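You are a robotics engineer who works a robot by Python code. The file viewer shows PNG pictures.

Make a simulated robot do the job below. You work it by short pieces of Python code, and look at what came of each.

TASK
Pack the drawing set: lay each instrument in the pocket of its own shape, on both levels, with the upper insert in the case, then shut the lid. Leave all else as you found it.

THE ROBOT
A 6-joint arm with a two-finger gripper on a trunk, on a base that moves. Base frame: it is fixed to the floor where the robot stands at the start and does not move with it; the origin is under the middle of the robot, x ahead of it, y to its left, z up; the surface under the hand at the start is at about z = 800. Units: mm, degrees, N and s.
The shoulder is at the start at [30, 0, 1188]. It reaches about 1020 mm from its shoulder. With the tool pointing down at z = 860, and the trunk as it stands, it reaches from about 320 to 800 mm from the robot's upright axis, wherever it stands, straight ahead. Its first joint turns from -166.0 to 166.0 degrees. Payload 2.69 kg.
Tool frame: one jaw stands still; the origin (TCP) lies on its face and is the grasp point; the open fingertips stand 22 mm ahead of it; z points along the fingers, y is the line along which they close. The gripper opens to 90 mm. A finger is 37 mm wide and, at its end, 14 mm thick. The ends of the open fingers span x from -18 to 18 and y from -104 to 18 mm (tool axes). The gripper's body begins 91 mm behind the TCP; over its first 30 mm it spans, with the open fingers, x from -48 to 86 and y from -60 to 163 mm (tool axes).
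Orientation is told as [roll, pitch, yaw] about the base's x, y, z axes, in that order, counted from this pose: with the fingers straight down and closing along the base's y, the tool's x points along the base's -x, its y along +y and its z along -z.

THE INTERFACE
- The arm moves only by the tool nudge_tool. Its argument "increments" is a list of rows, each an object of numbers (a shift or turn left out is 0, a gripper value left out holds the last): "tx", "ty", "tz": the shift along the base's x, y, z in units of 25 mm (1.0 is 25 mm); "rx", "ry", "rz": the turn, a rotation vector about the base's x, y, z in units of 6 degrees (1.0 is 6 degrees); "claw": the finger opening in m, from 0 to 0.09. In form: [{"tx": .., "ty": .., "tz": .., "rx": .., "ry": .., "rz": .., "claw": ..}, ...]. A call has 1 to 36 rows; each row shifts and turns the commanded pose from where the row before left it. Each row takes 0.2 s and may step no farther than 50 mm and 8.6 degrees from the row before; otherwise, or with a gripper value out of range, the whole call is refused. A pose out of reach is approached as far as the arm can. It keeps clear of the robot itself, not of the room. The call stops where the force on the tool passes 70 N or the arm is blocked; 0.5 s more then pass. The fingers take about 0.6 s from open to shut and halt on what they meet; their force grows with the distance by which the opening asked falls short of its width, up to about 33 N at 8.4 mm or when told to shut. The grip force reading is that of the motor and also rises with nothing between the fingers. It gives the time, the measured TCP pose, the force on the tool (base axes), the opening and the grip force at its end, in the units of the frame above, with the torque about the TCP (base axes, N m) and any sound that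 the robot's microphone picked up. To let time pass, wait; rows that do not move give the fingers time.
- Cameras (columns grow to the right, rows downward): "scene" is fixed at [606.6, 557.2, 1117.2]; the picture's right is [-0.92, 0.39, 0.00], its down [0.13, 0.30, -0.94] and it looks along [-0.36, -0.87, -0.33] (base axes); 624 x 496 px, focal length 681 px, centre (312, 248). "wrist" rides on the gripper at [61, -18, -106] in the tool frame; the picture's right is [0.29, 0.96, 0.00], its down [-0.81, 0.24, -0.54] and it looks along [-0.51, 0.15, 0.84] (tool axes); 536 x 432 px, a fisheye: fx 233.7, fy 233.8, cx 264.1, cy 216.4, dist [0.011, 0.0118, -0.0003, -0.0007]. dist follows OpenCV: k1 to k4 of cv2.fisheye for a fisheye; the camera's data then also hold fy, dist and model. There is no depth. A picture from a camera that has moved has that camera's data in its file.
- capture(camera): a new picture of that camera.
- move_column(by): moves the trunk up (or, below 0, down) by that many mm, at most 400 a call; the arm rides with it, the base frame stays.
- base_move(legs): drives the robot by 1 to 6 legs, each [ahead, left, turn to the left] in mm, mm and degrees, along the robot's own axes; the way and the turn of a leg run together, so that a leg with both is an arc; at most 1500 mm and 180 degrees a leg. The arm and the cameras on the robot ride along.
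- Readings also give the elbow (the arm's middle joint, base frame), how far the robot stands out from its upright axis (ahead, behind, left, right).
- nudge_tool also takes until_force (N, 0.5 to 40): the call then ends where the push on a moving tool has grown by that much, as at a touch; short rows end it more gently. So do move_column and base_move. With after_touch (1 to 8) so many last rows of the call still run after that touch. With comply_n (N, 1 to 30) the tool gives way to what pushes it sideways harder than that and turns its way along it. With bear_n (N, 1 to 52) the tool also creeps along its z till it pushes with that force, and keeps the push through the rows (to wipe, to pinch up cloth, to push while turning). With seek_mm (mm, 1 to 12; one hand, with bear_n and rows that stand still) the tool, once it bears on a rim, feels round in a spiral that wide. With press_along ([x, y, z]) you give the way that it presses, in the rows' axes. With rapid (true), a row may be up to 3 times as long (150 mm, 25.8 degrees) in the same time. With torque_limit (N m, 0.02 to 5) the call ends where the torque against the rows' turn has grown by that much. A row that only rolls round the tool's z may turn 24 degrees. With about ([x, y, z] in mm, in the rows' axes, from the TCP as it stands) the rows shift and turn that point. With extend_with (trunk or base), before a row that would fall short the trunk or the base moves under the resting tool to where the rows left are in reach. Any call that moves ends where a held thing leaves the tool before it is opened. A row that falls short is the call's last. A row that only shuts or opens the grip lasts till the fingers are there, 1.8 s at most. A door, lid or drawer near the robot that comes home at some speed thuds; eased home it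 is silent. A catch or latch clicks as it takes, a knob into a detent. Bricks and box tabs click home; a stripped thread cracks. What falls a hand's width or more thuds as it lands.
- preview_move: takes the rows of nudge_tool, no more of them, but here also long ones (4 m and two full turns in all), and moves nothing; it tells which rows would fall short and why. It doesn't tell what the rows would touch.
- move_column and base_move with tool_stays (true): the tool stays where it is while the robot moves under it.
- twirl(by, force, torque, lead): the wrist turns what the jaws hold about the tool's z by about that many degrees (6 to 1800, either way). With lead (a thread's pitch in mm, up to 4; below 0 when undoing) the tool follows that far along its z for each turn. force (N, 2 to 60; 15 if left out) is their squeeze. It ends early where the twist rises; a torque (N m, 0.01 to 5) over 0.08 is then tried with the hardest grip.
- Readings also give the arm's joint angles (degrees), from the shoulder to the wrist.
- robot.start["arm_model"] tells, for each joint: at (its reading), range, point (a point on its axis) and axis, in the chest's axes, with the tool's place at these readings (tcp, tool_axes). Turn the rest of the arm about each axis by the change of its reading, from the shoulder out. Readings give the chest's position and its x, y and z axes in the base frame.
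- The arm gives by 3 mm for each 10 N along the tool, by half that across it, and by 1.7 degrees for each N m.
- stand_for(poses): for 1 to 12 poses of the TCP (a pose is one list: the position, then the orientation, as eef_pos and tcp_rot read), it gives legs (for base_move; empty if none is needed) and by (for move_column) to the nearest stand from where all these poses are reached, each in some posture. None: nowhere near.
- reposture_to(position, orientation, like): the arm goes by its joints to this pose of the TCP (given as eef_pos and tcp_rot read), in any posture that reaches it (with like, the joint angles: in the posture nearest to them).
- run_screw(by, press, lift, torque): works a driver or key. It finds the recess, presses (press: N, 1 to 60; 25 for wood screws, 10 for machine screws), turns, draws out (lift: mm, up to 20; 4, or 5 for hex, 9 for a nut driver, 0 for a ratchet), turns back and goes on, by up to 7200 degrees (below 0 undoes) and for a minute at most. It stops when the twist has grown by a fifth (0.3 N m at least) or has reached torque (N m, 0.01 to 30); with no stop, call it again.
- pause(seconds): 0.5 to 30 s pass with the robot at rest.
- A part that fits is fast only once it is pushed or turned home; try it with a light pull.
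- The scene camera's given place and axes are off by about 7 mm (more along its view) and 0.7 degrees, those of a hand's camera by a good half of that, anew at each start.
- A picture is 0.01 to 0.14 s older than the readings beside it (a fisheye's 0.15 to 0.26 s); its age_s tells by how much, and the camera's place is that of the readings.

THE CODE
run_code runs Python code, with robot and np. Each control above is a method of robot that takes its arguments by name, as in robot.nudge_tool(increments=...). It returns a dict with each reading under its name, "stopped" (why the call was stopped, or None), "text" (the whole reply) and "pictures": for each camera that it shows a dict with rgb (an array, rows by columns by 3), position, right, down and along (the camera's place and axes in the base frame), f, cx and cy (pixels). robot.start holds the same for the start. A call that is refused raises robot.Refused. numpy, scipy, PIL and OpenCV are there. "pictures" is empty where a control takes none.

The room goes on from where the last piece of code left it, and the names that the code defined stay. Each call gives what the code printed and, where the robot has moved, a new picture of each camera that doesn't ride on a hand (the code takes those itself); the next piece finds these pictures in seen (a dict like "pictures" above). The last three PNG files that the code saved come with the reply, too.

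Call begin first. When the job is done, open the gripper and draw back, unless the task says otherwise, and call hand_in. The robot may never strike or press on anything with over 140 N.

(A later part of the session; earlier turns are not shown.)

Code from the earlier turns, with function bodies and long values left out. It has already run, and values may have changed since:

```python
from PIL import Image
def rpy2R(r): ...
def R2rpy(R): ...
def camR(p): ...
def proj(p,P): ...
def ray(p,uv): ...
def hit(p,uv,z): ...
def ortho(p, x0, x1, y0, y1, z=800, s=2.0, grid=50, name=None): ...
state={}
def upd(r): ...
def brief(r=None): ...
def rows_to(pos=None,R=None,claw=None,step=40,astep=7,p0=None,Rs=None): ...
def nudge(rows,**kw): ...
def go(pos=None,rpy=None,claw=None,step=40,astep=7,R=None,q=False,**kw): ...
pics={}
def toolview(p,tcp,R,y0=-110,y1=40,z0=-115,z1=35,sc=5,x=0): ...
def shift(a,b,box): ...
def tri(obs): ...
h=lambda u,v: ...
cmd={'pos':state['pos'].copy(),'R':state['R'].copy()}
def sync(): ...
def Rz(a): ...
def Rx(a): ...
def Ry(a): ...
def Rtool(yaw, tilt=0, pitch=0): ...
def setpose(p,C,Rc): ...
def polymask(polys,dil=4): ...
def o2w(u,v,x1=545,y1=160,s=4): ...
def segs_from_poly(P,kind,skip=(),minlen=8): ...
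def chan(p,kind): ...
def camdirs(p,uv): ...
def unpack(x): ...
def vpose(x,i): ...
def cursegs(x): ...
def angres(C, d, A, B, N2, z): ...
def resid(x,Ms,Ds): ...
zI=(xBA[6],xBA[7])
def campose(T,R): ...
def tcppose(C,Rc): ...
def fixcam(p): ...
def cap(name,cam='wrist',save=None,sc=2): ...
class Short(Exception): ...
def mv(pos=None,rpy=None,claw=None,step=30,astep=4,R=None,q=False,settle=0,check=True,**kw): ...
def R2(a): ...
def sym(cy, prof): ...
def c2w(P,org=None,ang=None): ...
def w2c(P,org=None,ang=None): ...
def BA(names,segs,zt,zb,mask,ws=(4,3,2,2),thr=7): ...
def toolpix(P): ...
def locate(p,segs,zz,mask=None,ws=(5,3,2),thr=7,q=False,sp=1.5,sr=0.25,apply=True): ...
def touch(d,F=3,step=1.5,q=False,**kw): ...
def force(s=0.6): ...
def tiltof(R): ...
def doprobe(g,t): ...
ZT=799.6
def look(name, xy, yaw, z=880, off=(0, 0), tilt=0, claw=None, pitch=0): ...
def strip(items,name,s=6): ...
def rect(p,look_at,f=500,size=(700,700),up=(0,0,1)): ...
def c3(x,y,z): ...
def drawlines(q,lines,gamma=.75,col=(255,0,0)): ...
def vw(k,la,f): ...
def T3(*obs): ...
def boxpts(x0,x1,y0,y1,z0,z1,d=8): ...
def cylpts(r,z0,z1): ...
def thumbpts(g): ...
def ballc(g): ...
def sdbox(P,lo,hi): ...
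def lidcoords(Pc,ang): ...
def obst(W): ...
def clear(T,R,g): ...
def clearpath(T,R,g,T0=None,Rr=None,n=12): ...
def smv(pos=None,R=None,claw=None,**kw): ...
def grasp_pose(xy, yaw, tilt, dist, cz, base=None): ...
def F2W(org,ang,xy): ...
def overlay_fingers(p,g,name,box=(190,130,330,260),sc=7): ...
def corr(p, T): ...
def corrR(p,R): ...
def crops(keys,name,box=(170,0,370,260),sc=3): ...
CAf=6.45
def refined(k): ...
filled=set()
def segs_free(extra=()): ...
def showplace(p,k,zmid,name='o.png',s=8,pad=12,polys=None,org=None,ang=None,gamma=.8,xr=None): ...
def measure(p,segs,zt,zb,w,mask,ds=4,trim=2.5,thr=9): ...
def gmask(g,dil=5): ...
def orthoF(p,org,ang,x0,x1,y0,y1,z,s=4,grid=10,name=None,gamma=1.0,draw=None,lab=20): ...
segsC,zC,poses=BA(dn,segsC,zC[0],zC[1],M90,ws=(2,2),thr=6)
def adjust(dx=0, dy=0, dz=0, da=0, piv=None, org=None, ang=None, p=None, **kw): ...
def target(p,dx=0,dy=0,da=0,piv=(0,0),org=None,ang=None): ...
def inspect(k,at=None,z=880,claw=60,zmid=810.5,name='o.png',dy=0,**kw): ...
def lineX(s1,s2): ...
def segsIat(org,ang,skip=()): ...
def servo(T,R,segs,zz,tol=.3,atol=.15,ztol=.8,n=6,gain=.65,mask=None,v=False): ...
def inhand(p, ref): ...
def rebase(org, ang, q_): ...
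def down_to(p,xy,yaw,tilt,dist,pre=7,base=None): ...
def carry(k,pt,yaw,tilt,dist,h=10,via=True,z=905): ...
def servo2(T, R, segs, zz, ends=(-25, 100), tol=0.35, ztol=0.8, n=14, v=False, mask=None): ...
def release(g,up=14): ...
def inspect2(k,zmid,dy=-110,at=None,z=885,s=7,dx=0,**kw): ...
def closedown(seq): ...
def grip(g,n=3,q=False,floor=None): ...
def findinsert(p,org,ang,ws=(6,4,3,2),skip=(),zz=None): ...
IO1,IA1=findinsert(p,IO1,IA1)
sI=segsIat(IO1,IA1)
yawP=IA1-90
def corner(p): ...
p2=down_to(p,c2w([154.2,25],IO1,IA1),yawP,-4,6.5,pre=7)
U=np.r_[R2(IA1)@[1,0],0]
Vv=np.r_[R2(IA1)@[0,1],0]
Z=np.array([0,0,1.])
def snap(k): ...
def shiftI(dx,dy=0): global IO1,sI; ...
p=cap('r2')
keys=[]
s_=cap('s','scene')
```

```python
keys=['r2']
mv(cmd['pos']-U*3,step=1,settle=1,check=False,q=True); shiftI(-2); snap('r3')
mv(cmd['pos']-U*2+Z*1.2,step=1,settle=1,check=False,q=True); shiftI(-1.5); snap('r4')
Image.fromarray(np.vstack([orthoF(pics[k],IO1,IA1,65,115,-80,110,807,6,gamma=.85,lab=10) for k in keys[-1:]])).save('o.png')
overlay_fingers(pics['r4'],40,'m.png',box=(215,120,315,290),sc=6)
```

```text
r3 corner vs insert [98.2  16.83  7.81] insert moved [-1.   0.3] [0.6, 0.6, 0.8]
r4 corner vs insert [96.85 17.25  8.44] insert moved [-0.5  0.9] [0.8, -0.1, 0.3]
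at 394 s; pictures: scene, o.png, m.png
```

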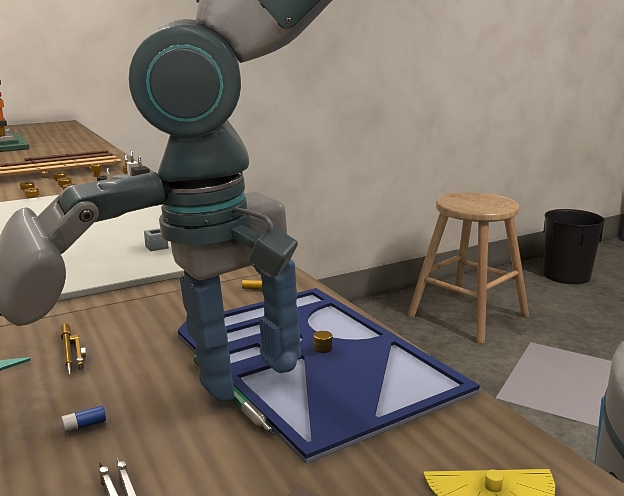

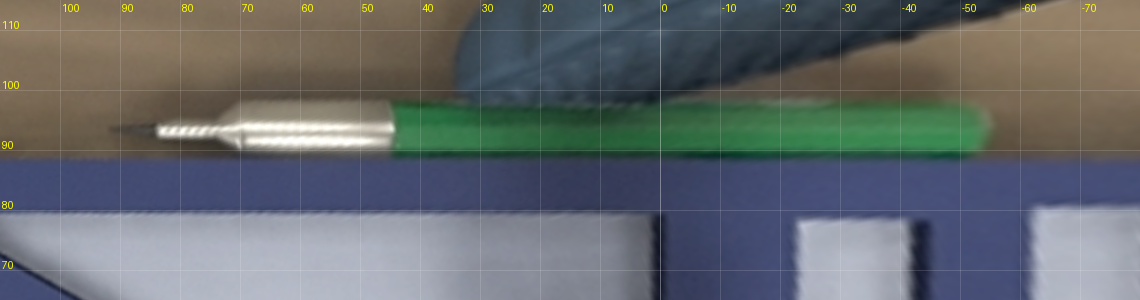

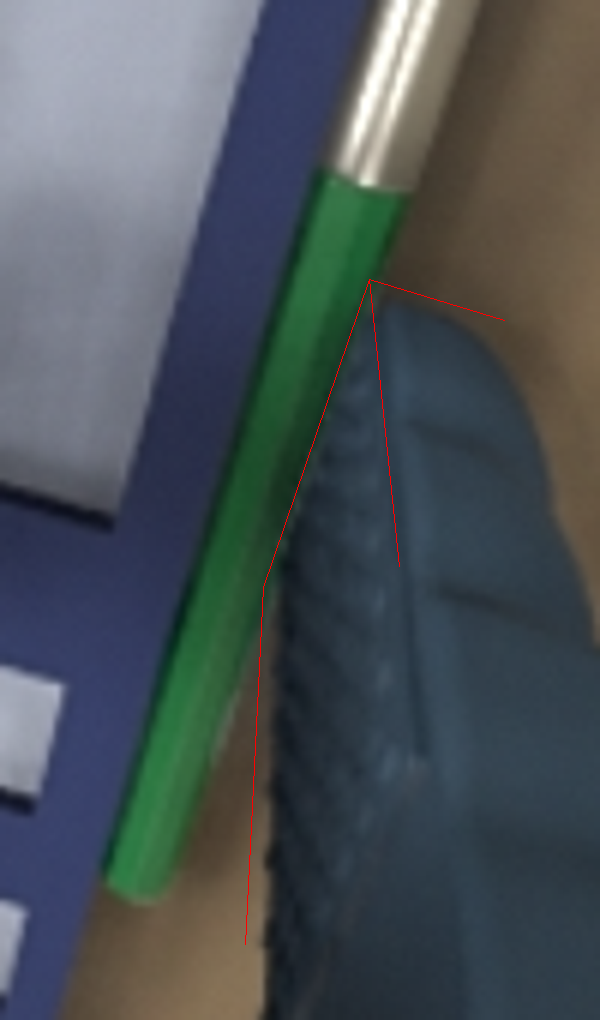

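```python
mv(cmd['pos']+U*4,step=2,check=False,q=True)
r=touch([0,0,-11],2.5,1.5); mv(cmd['pos']+Z*.3,q=True,check=False,settle=1)
keys=[]; p=snap('r0'); c=corner(p)
def path(pts,step):
    rows=[]; P=cmd['pos'].copy()
    for d in pts:
        rows+=rows_to(P+d,None,None,step,4,P,cmd['R']); P=P+d
    r=nudge(rows+[dict(),dict()]); 
    if r['stopped']: sync(); print(r['text'])
    else: cmd['pos']=P
    return r
path([-U*(c[0]-97.5),-U*16+Z*10,-U*5],6.5)
p=cap('r1',save='w.png')
orthoF(p,IO1,IA1,40,115,-80,135,807,5,gamma=.85,lab=10,name='o.png');
```

```text
touch [485.7, 60.3, 823.0] [-4.2, -0.2, -80.2] F [0.1, 0.1, 1.5] gap 39.7 stopped stopped in row 8: the force on the tool 
r0 corner vs insert [99.92 15.6   0.31] insert moved [0.5 0.5] [-1.1, 0.7, 0.4]
at 400 s; pictures: scene, w.png, o.png
```

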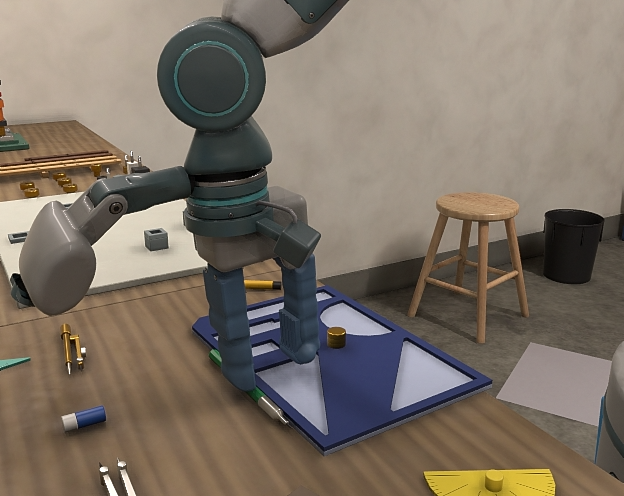

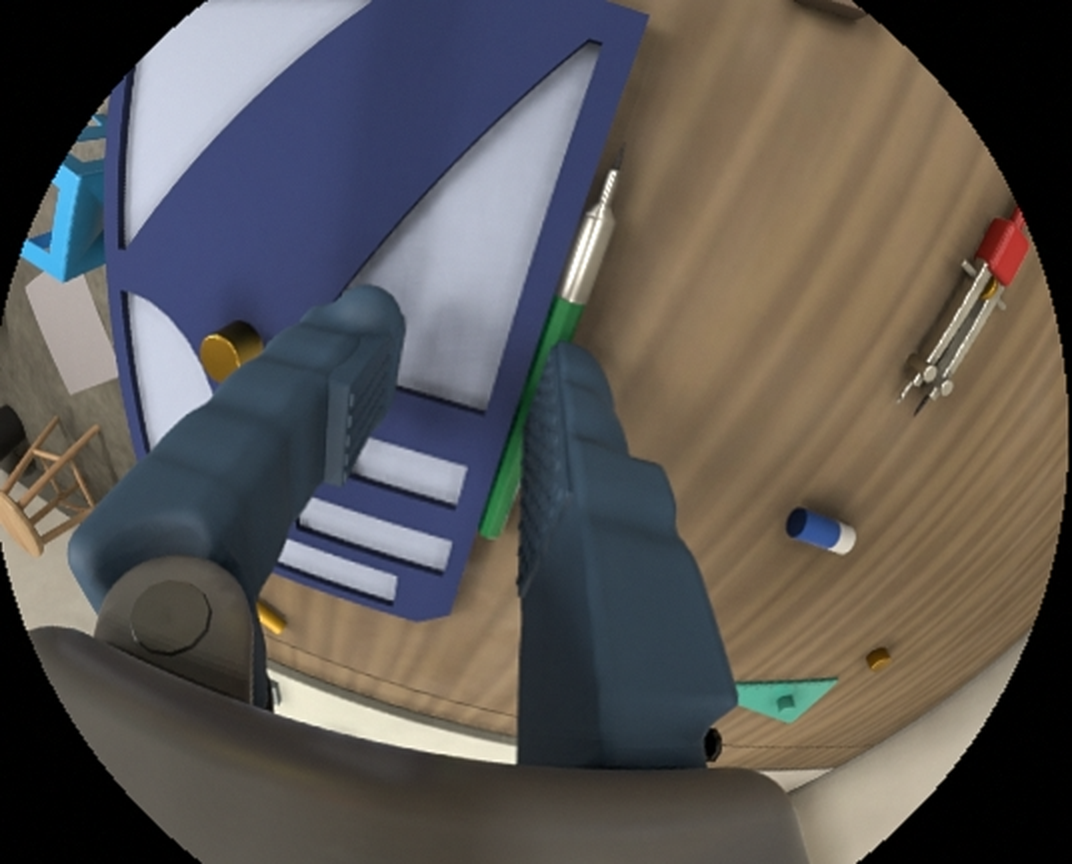

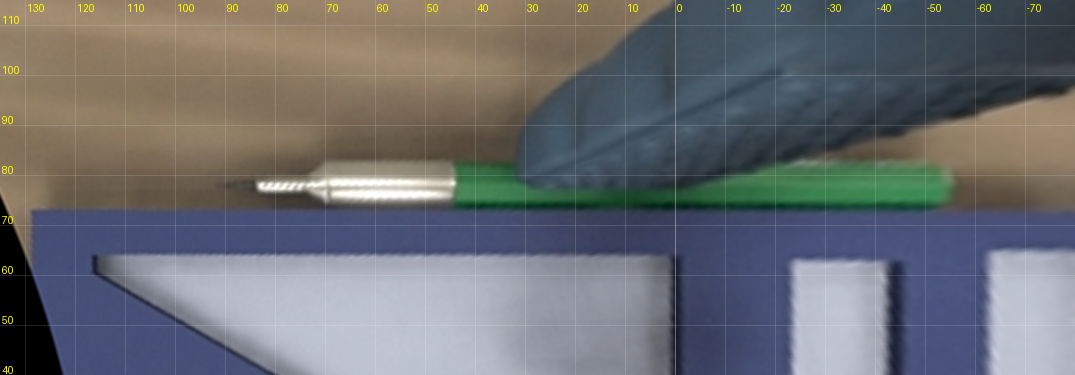

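```python
shiftI(-15.5)
mv(cmd['pos']+Z*25,step=8,q=True); smv(cmd['pos']+Z*50,q=True)
def hover(xy,yaw,tilt,dist,claw,h=22,z=900,name='p1'):
    T,R=grasp_pose(xy,yaw,tilt,dist,h)
    smv(np.r_[cmd['pos'][:2],max(z,cmd['pos'][2])],q=True)
    smv(np.r_[T[:2],z],R,claw=claw,q=True,astep=3.5)
    smv(T,settle=2,step=15)
    return cap(name,save='w.png')
p=hover((748,-2),-95,13,8+2.5+2,23,h=26)
a=orthoF(p,(748,-2),-95,-25,25,-25,25,ZT,10,gamma=.85,lab=10,grid=5)
b=orthoF(p,(748,-2),-95,-25,25,-25,25,ZT+12,10,gamma=.85,lab=10,grid=5)
print(w2c(p['position'],(748,-2),-95),p['position'][2])
Image.fromarray(np.hstack([a,b])).save('o.png')
```

```text
t 406.3 pos [755.4, -2.9, 845.9] rot [13.0, -0.2, -94.8] err [-0.1 -0.2 -1.1] [-0.2  0.   0.2] F [-0.8, 0.3, 0.4] gap 22.8 grip 0.1 J [3.0, 62.5, 76.0] stopped None 
[-62.4051211  -35.34073769] 944.4721529793594
at 406 s; pictures: scene, w.png, o.png
```

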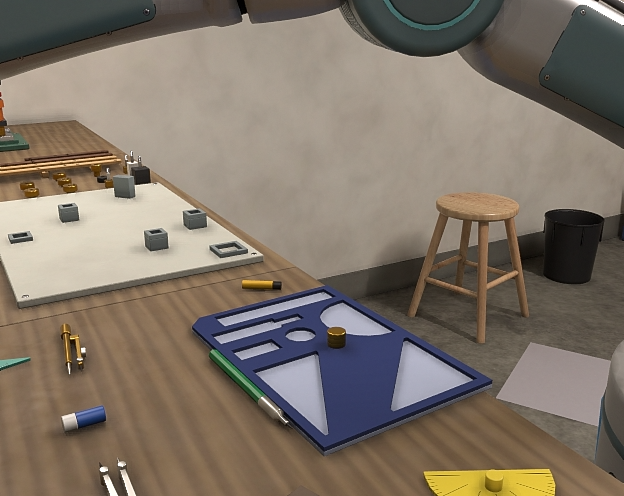

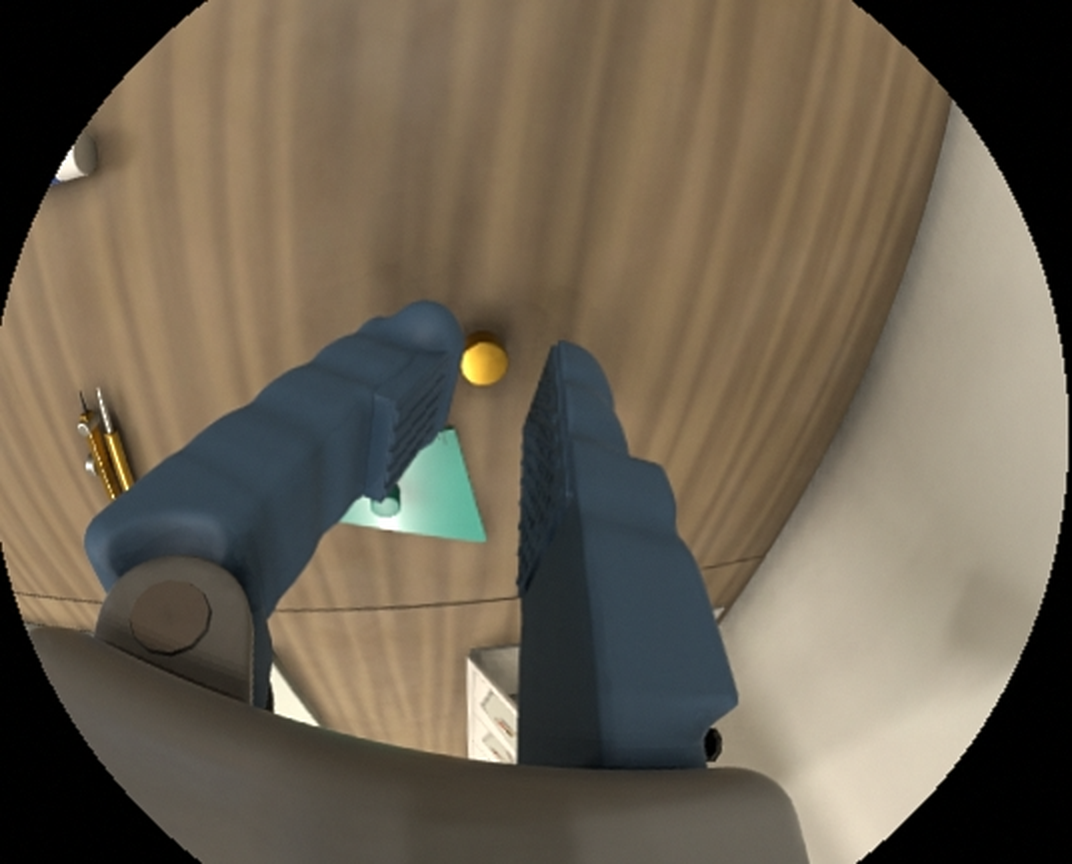

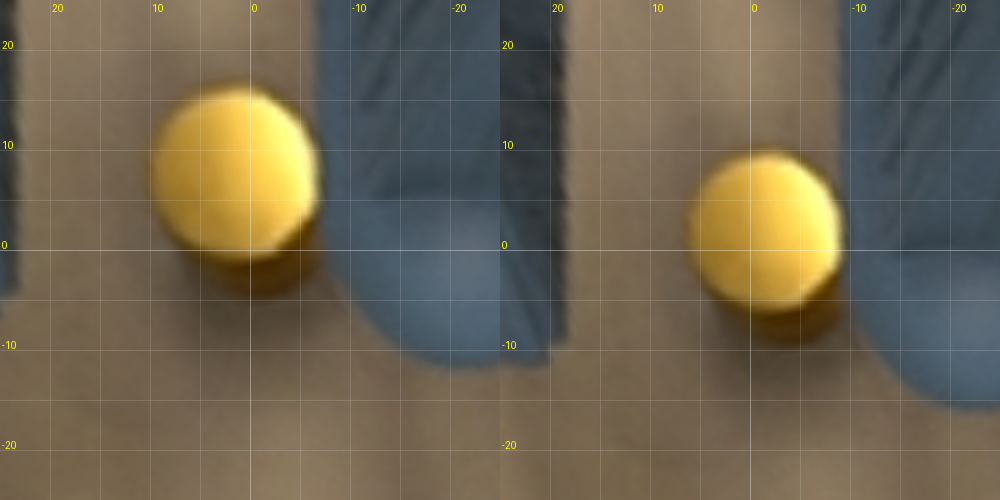

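```python
p2=down_to(p,F2W((748,-2),-95,(3,-1.1)),-95,14,8+2.2+1.3)
mv(cmd['pos']+[0,0,0.3],q=True,check=False)
grip(12,2); grip(7,2); cap('p3')
mv(cmd['pos']+[0,0,12],step=4,settle=2); cap('p4')
crops(['p2','p3','p4'],'w.png',box=(200,140,320,260),sc=4)
```

```text
touch [752.0, -5.0, 823.1] [13.7, 0.1, -95.3] F [-0.6, 0.8, 2.5] gap 22.8 stopped stopped in row 6: the force on the tool 
grip: gap 11.2 force 0.1 F [-1.0, 0.6, 5.9] pos [752.4, -5.0, 826.7] None
grip: gap 5.7 force 0.1 F [-0.9, -0.3, 2.3] pos [752.2, -6.1, 824.2] None
t 412.7 pos [751.9, -5.5, 836.1] rot [13.9, 0.0, -95.3] err [-1.  -0.3  0.7] [-0.2  0.1 -0.1] F [-0.9, 0.4, -0.5] gap 6.4 grip 0.1 J [3.6, 59.0, 75.8] stopped None
at 413 s; pictures: scene, w.png
```

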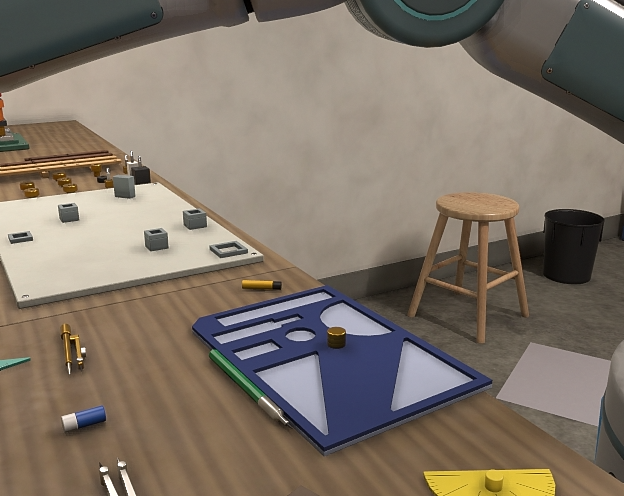

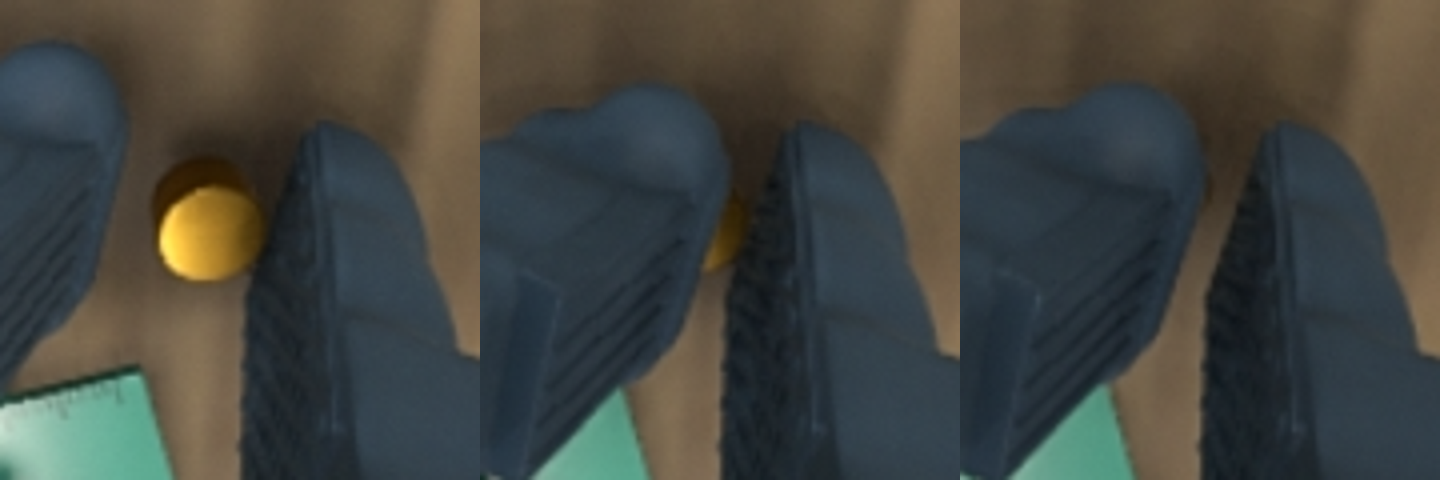

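```python
Pd=cmd['pos'].copy()
mv(cmd['pos']+Z*8,q=True); grip(18.5,2,floor=815)
mv([735,70,835],R=Rtool(-95,5),q=True,step=15)
F0,_=force(1.0); r=touch([0,0,-16],3,2,q=True)
mv(cmd['pos']-Z*5,step=1.5,q=True,check=False); print(force(1.0)[0]-F0)
for i in range(3):
    r=nudge([dict(ty=2/25)]*4); cmd['pos']=cmd['pos']+[0,8,0]; print(np.array(r['ft_force'])-F0,(force(0.6)[0]-F0).round(2))
mv(cmd['pos']+Z*25,step=5,q=True,check=False)
T,R=grasp_pose(F2W((748,-2),-95,(3,-1.1)),-95,14,11.5,22)
mv(np.r_[cmd['pos'][:2],T[2]],q=True); mv(T,R=R,q=True,settle=2)
p=cap('p1')
orthoF(p,(748,-2),-95,-25,25,-25,25,ZT+9,10,gamma=.85,lab=10,grid=5,name='o.png');
```

```text
grip: gap 18.3 force 0.0 F [1.2, 0.3, 0.0] pos [753.0, -5.3, 844.3] None
[-2.1 -0.1 10.8]
[  0.1 -10.1  11.3] [-0.6 -9.8 11.2]
[ -3.8 -10.4  10.5] [ -3.4 -10.7  11.6]
[-1.4 -8.6  9.1] [-1.5 -8.9  9.5]
at 430 s; pictures: scene, o.png
```

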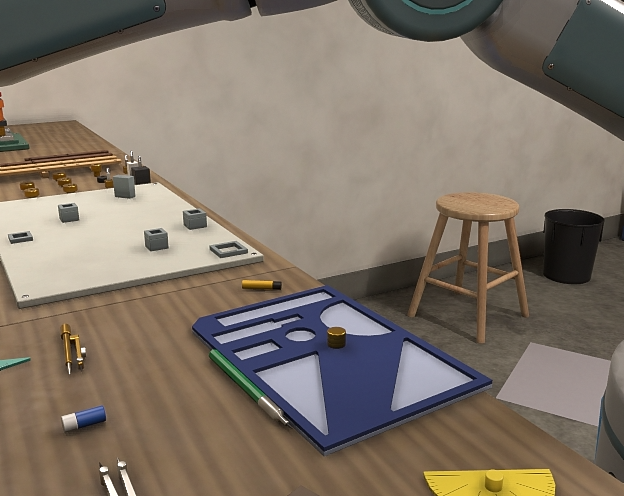

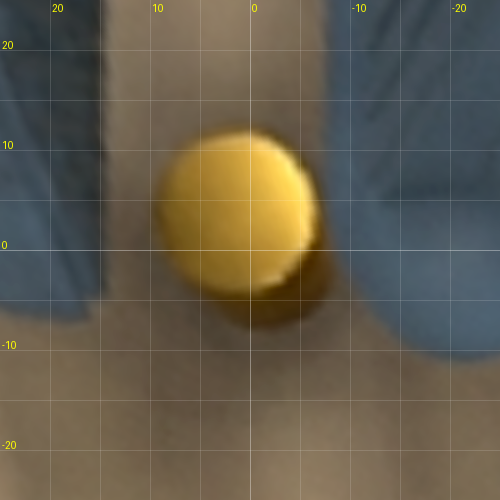

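```python
p2=down_to(p,F2W((748,-2),-95,(3.9,1.5)),-95,14,8+2.1+1.4)
mv(cmd['pos']-Z*1.2,q=True,check=False,settle=1); print(force()[0])
grip(11,2); cap('p3')
crops(['p2','p3'],'w.png',box=(200,140,320,260),sc=4)
```

```text
touch [756.4, -4.6, 824.9] [14.1, -0.3, -94.8] F [0.4, -0.7, -0.7] gap 18.3 stopped stopped in row 4: the force on the tool 
[-0.4 -1.2  1.4]
grip: gap 10.5 force 0.0 F [0.5, 0.1, 4.3] pos [757.1, -3.9, 827.3] None
at 434 s; pictures: scene, w.png
```

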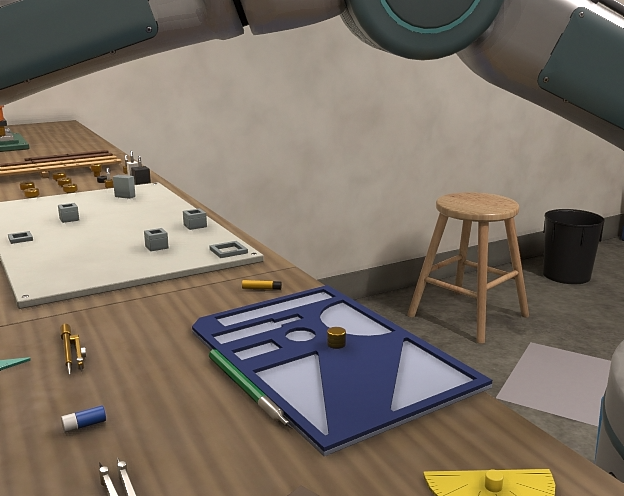

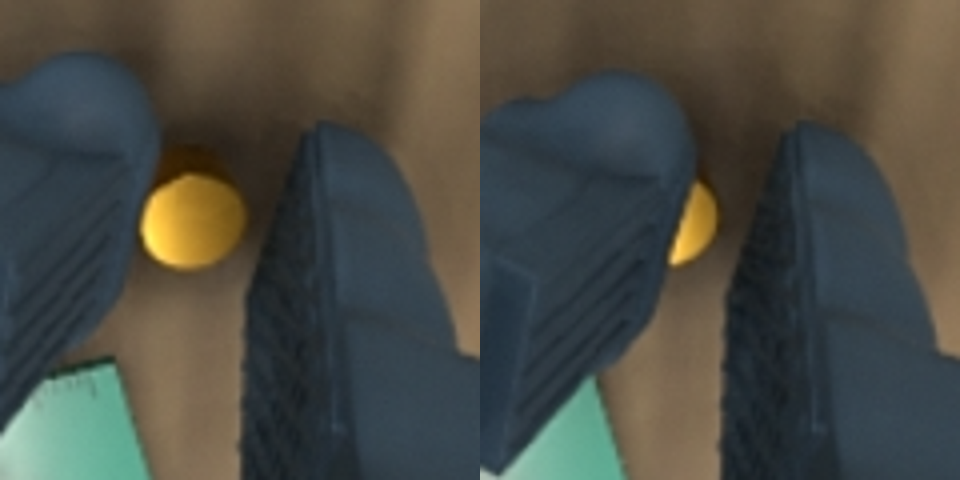

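```python
def handview(p,z,x0=-30,x1=30,y0=-35,y1=20,s=10,name=None,gamma=.85,draw=None):
    # top view about the fixed finger's tip corner: up = away from the camera, left = fixed finger's side
    c=p['tcp']+22*p['R'][:,2]; yaw=np.degrees(np.arctan2(-p['R'][1,0],-p['R'][0,0]))
    return orthoF(p,c[:2],yaw,x0,x1,y0,y1,z,s,grid=5,lab=10,gamma=gamma,name=name,draw=draw)
def hmove(dx=0,dy=0,dz=0,**kw):
    yaw=np.degrees(np.arctan2(-cmd['R'][1,0],-cmd['R'][0,0])); kw.setdefault('step',4); kw.setdefault('settle',1)
    return mv(cmd['pos']+np.r_[R2(yaw)@[dx,dy],dz],q=True,check=False,**kw)
a=handview(pics['p2'],ZT+9)
hmove(dz=9); grip(19.5,2,floor=800); hmove(dy=-2.5)
p=cap('p1'); print(p['tcp'],p['cpos'])
Image.fromarray(np.hstack([a,handview(p,ZT+9)])).save('o.png')
```

```text
grip: gap 19.1 force 0.1 F [0.0, -0.1, 0.6] pos [756.1, -5.6, 833.2] None
[753.1  -3.7 832.8] [754.91581477  -4.55884866 832.7       ]
at 437 s; pictures: scene, o.png
```

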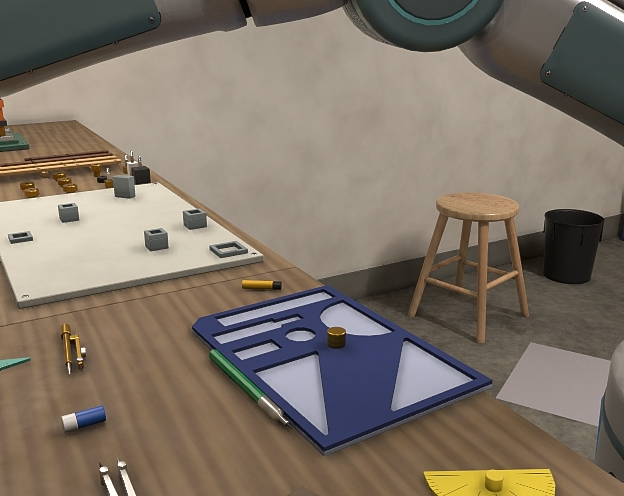

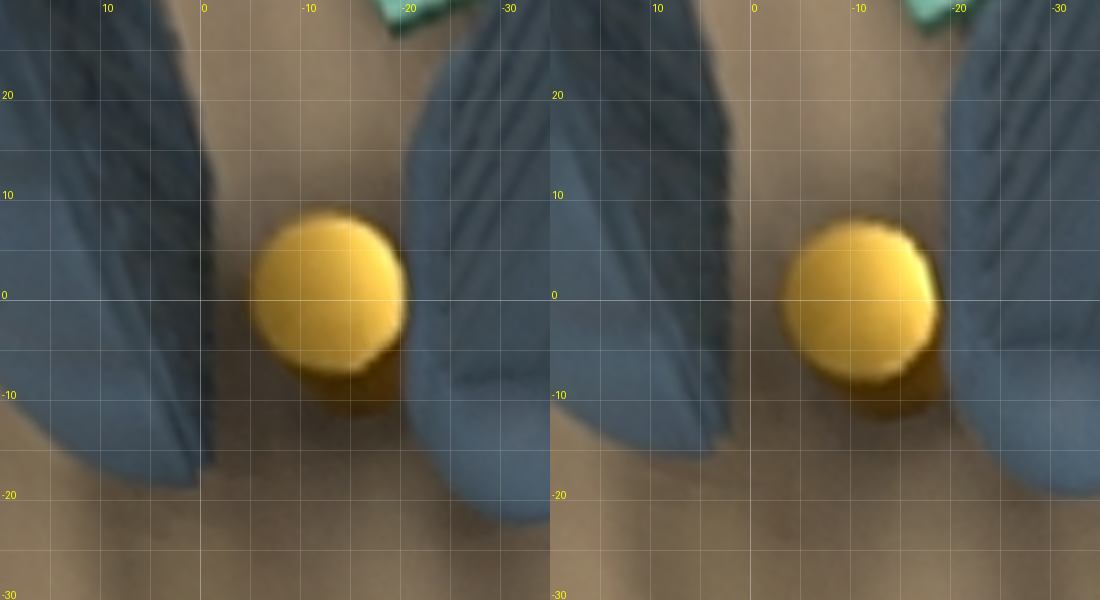

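```python
hmove(dy=-0.6)
r=touch([0,0,-14],3,1.5); p2=cap('p2'); print(p2['cpos'])
hmove(dz=-1); print(force()[0]); hmove(dz=1.2)
hmove(dy=-3,step=1); print(force()[0]); p3=cap('p3')
Image.fromarray(np.hstack([handview(q_,q_['tcp'][2]-22.2+9,x1=35) for q_ in (p2,p3)])).save('o.png')
```

```text
touch [752.0, -5.6, 821.8] [13.9, -0.2, -94.9] F [-0.6, -0.4, -0.3] gap 19.1 stopped stopped in row 10: the force on the tool
[754.31828463  -4.50446362 821.8       ]
[-1.3 -0.8  3.4]
[-0.3 -0.6 -0.5]
at 444 s; pictures: scene, o.png
```

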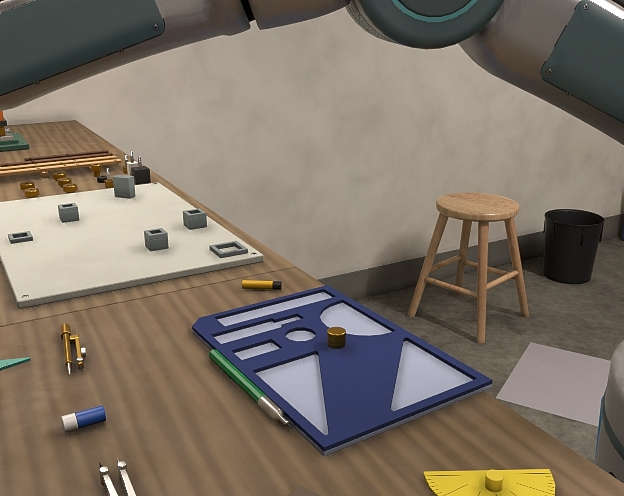

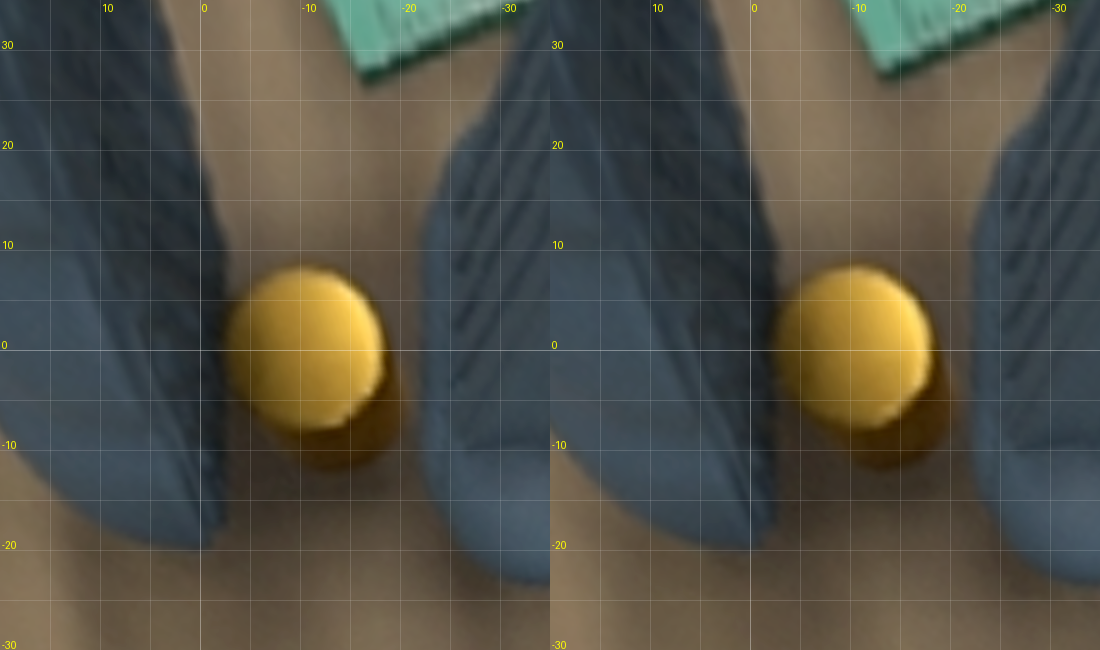

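```python
hmove(dz=-1.2); print(force()[0])
grip(12,3); cap('p3')
print(force()[0])
crops(['p2','p3'],'w.png',box=(200,140,320,260),sc=4)
```

```text
[-0.6 -1.8  1.4]
grip: gap 14.5 force 6.6 F [-0.3, 0.5, 0.7] pos [749.6, -3.7, 821.6] None
[0.5 0.5 1. ]
at 446 s; pictures: scene, w.png
```

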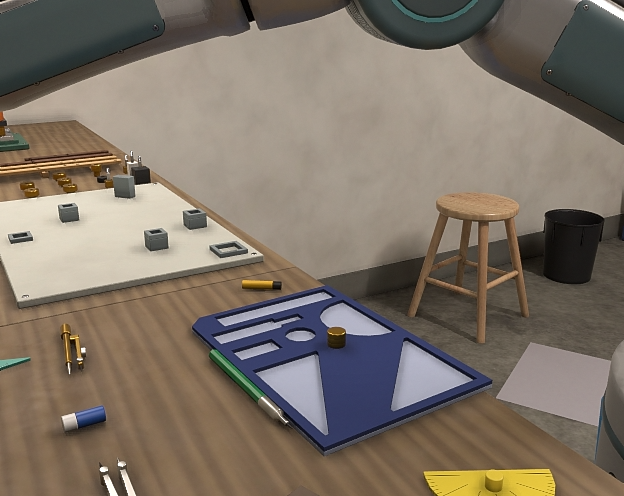

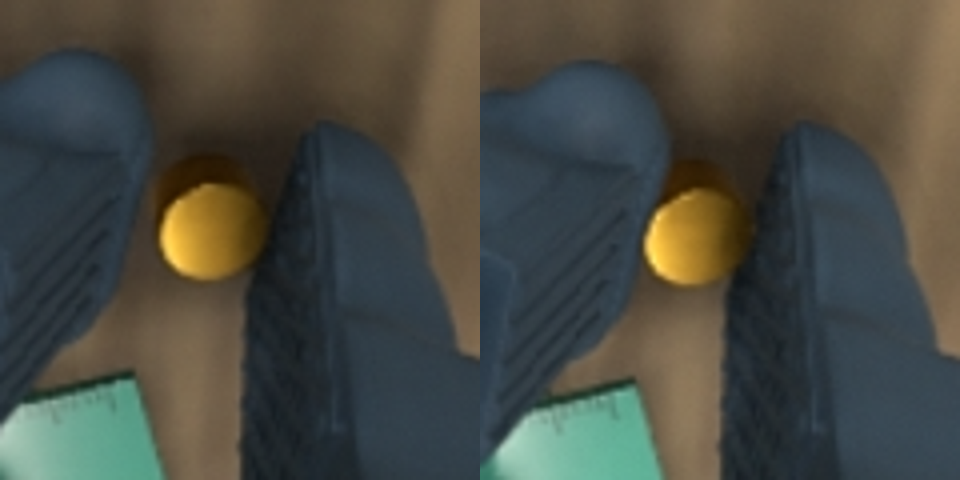

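```python
grip(8,2); cap('p3')
hmove(dz=14,step=3,settle=2); cap('p4'); print(state['r']['finger_gap'],state['r']['grasp_force'])
assert state['r']['finger_gap']>12
HZ=21.6
smv(cmd['pos']+Z*70,q=True); smv([600,120,905],Rtool(-40,14),q=True)
p=carry('disc',(65.5-2,-20.6),CAf,14,10.2,8)
a=showplace(p,'disc',p['tcp'][2]-HZ+9,name=None,s=14); b=showplace(p,'disc',p['tcp'][2]-HZ,name=None,s=14)
Image.fromarray(np.hstack([a,b])).save('o.png')
```

```text
grip: gap 13.9 force 19.7 F [0.8, 0.8, 2.0] pos [749.6, -3.8, 821.6] None
13.9 20.1
({'lid': 5.1}, {'lid': 11.5, 'back': 2.0})
t 459.9 pos [649.0, 402.9, 837.5] rot [14.1, -0.2, 6.4] err [ 1.2  0.6 -1.3] [ 0.1 -0.2 -0. ] F [-0.6, 0.4, 0.2] gap 13.9 grip 20.1 J [16.0, 62.0, -3.6] stopped None 
loc n 387 inl 372 med 0.09 dv [-1.55 -0.08 -1.66  0.04 -0.07 -0.27] sd [0.07 0.05 0.07] TCP [647.45 402.82 835.84]
at 460 s; pictures: scene, o.png
```

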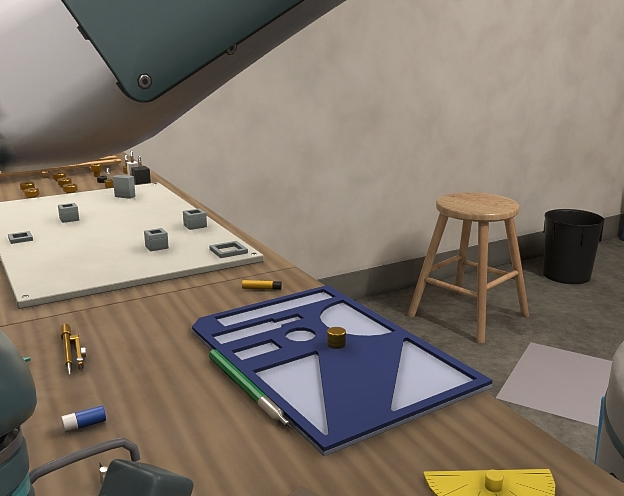

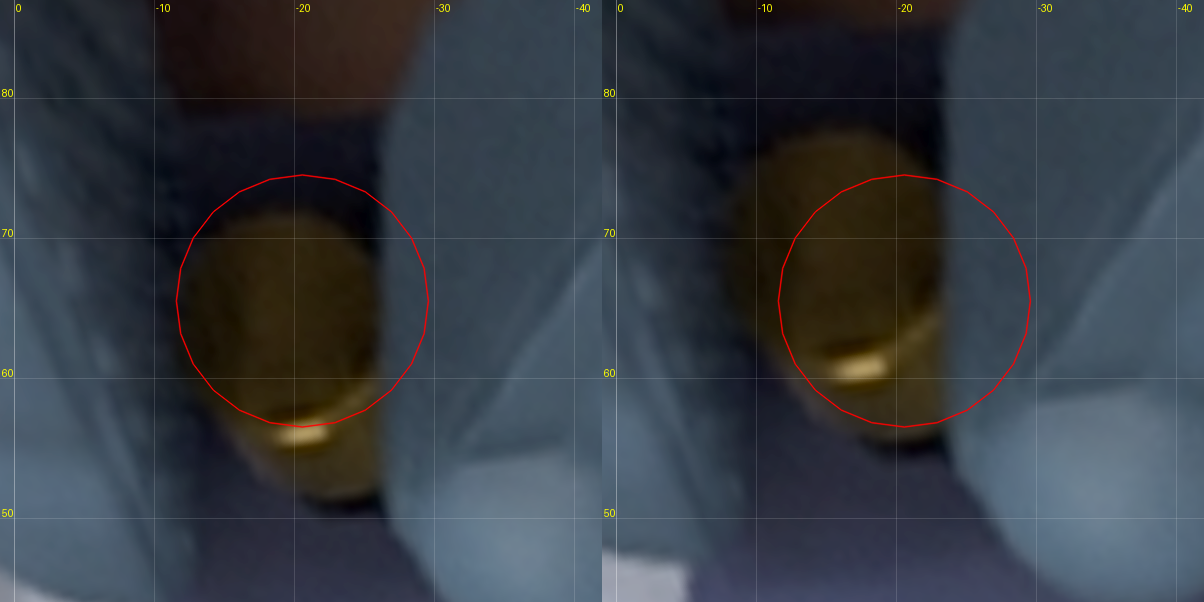

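```python
Tt,Rt=target(p,1.7,-1.0); Tt[2]=809.5+HZ+1.0
p=servo2(Tt,Rt,segs_free(['disc']),zC,ends=(-5,5))
def release(g,up=14,back=0):
    r=grip(g,2,floor=790); cap('q5')
    hmove(dx=back,dz=up,step=4,settle=0)
    mv(cmd['pos']+[0,0,25],q=True)
release(18,back=-2)
inspect2('disc',814.5,dy=90,at=(10,-20),s=12)
```

```text
servo 10 worst 0.51 [-0.54 -0.03  0.18] [ 0.03 -0.08  0.  ] F [-0.4, -1.2, 2.6]
grip: gap 18.0 force 0.1 F [1.3, 1.1, 2.5] pos [649.8, 403.8, 833.2] None
loc n 496 inl 490 med 0.09 dv [-0.55 -0.5  -1.14  0.37 -0.2  -0.26] sd [0.19 0.11 0.13] TCP [638.15 419.1  883.26]
loc n 428 inl 424 med 0.08 dv [-0.15  0.77  0.48  0.41 -0.   -0.21] sd [0.36 0.09 0.38] TCP [629.45 507.47 883.88]
cam slope [ 0.42 -0.01]
cam slope [ 0.41 -0.52]
at 473 s; pictures: scene, o.png
```

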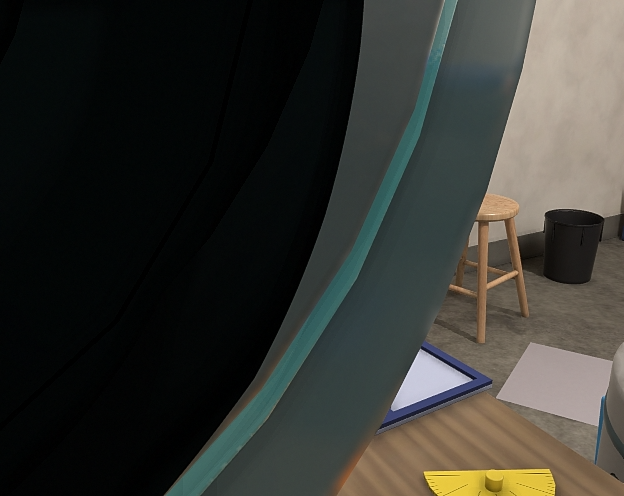

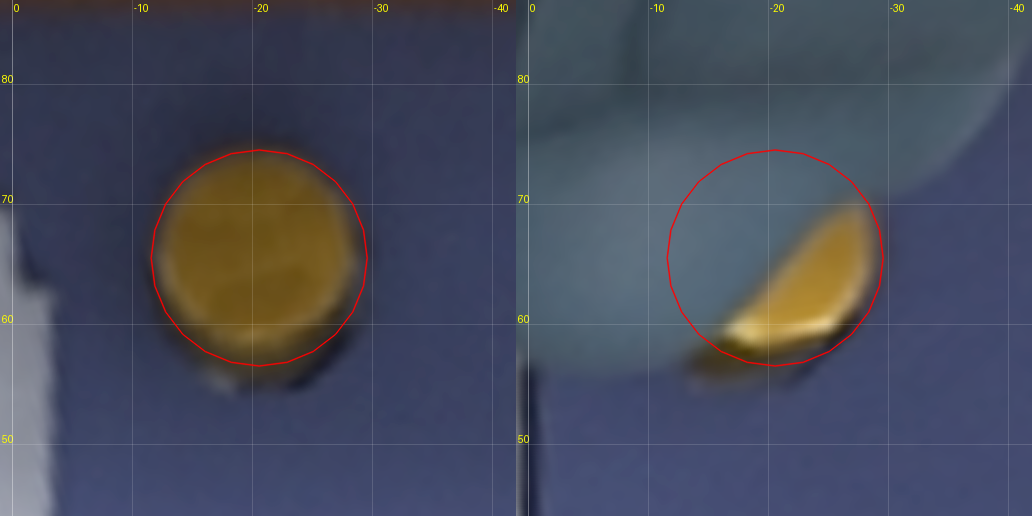

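```python
filled.add('disc')
smv([560,350,905],Rtool(20),claw=21,q=True)
p=hover(F2W((578,172),93,(26.5,-0.5)),95,14,8+1.9+1.5,20.5,h=18)
handview(p,ZT+6.3,-90,25,-35,15,8,name='o.png');
```

```text
t 482.1 pos [569.0, 199.2, 836.8] rot [14.5, -0.5, 94.8] err [-2.1  1.2 -2.1] [ 0.5  0.5 -0.2] F [0.2, 0.2, -0.3] gap 21.0 grip 0.1 J [-1.4, 72.1, -96.5] stopped None
at 482 s; pictures: scene, w.png, o.png
```

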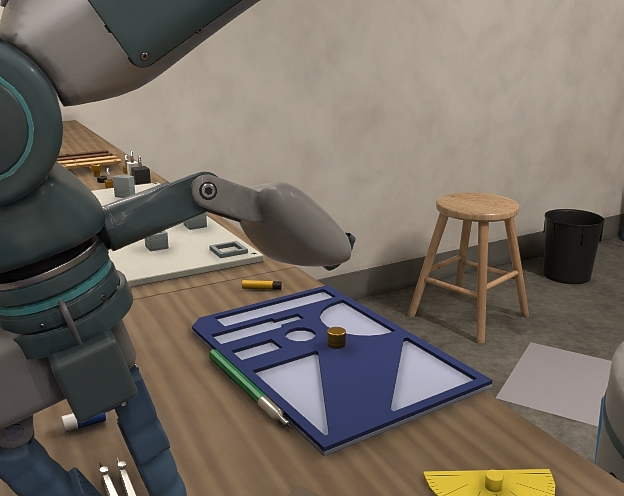

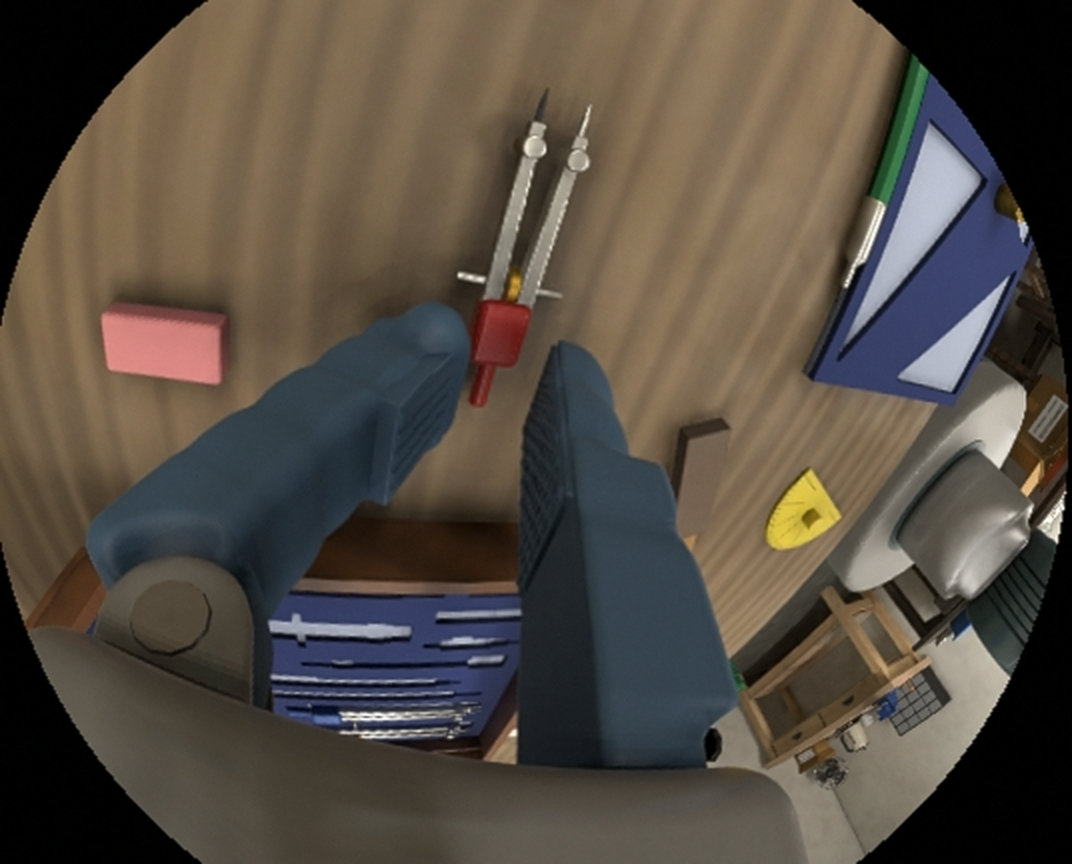

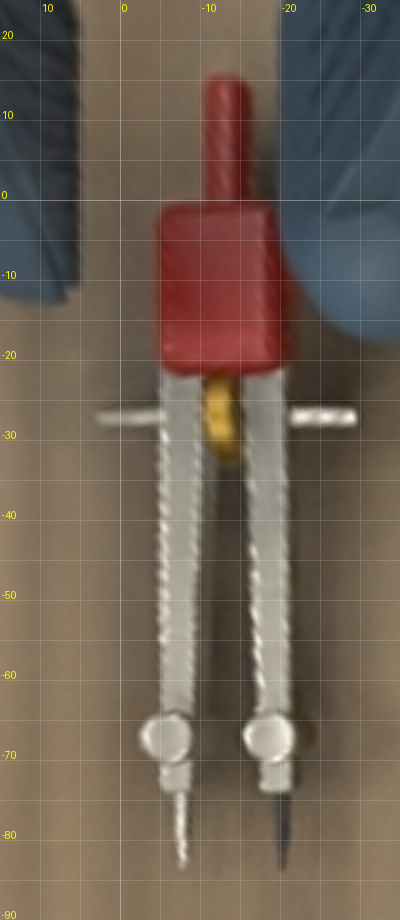

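```python
def settle_down(p,dx,dy,dyaw=0,pre=6,base=None):
    base=ZT if base is None else base
    c=p['tcp'][2]+22*p['R'][2,2]-base
    yaw=np.degrees(np.arctan2(-p['R'][1,0],-p['R'][0,0]))
    mv(p['cpos']+np.r_[R2(yaw)@[dx,dy],0],R=Rz(dyaw)@p['cR'],q=True,step=8)
    mv(cmd['pos']+[0,0,pre-c],q=True,step=8,settle=1)
    touch([0,0,-pre-3],3,1.5)
    return cap('p2')
def snug(push,gs,pre=1.0):
    hmove(dz=.6,settle=0); hmove(dy=-push,step=1.2); hmove(dz=-.6-pre); 
    for g in gs: r=grip(g,2)
    return cap('p3')
def lift(dz=14):
    hmove(dz=dz,step=3,settle=2); p=cap('p4'); print('lifted: gap',state['r']['finger_gap'],'grip',state['r']['grasp_force']); return p
settle_down(p,-2.2,-1.8,0.35)
snug(1.5,(12,7)); lift()
crops(['p2','p3','p4'],'w.png',box=(190,30,340,230),sc=3)
assert state['r']['finger_gap']>12
HZ=21.8
p=carry('bow',(36.9+25,-58.4),CAf,14,10.0,9,via=False)
showplace(p,'bow',p['tcp'][2]-HZ+6.3);
```

```text
touch [573.2, 198.8, 822.3] [14.4, -0.3, 95.2] F [-0.1, -1.1, 1.2] gap 20.9 stopped stopped in row 6: the force on the tool 
grip: gap 15.0 force 10.7 F [-0.2, -1.5, 1.9] pos [574.5, 197.3, 822.0] None
grip: gap 14.4 force 33.4 F [-1.2, -0.2, 3.6] pos [574.6, 197.4, 821.9] None
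lifted: gap 14.4 grip 33.2
({'lid': 6.9}, {'back': 3.6})
t 498.5 pos [650.4, 364.0, 836.8] rot [14.2, -0.3, 6.7] err [-0.  -0.4 -3. ] [ 0.2 -0.3  0.3] F [0.9, -0.3, 0.1] gap 14.4 grip 32.8 J [16.1, 62.2, -7.3] stopped None 
loc n 383 inl 369 med 0.09 dv [-0.62 -0.94 -1.1   0.03  0.   -0.41] sd [0.1  0.06 0.11] TCP [649.78 363.06 835.7 ]
at 499 s; pictures: scene, w.png, o.png
```

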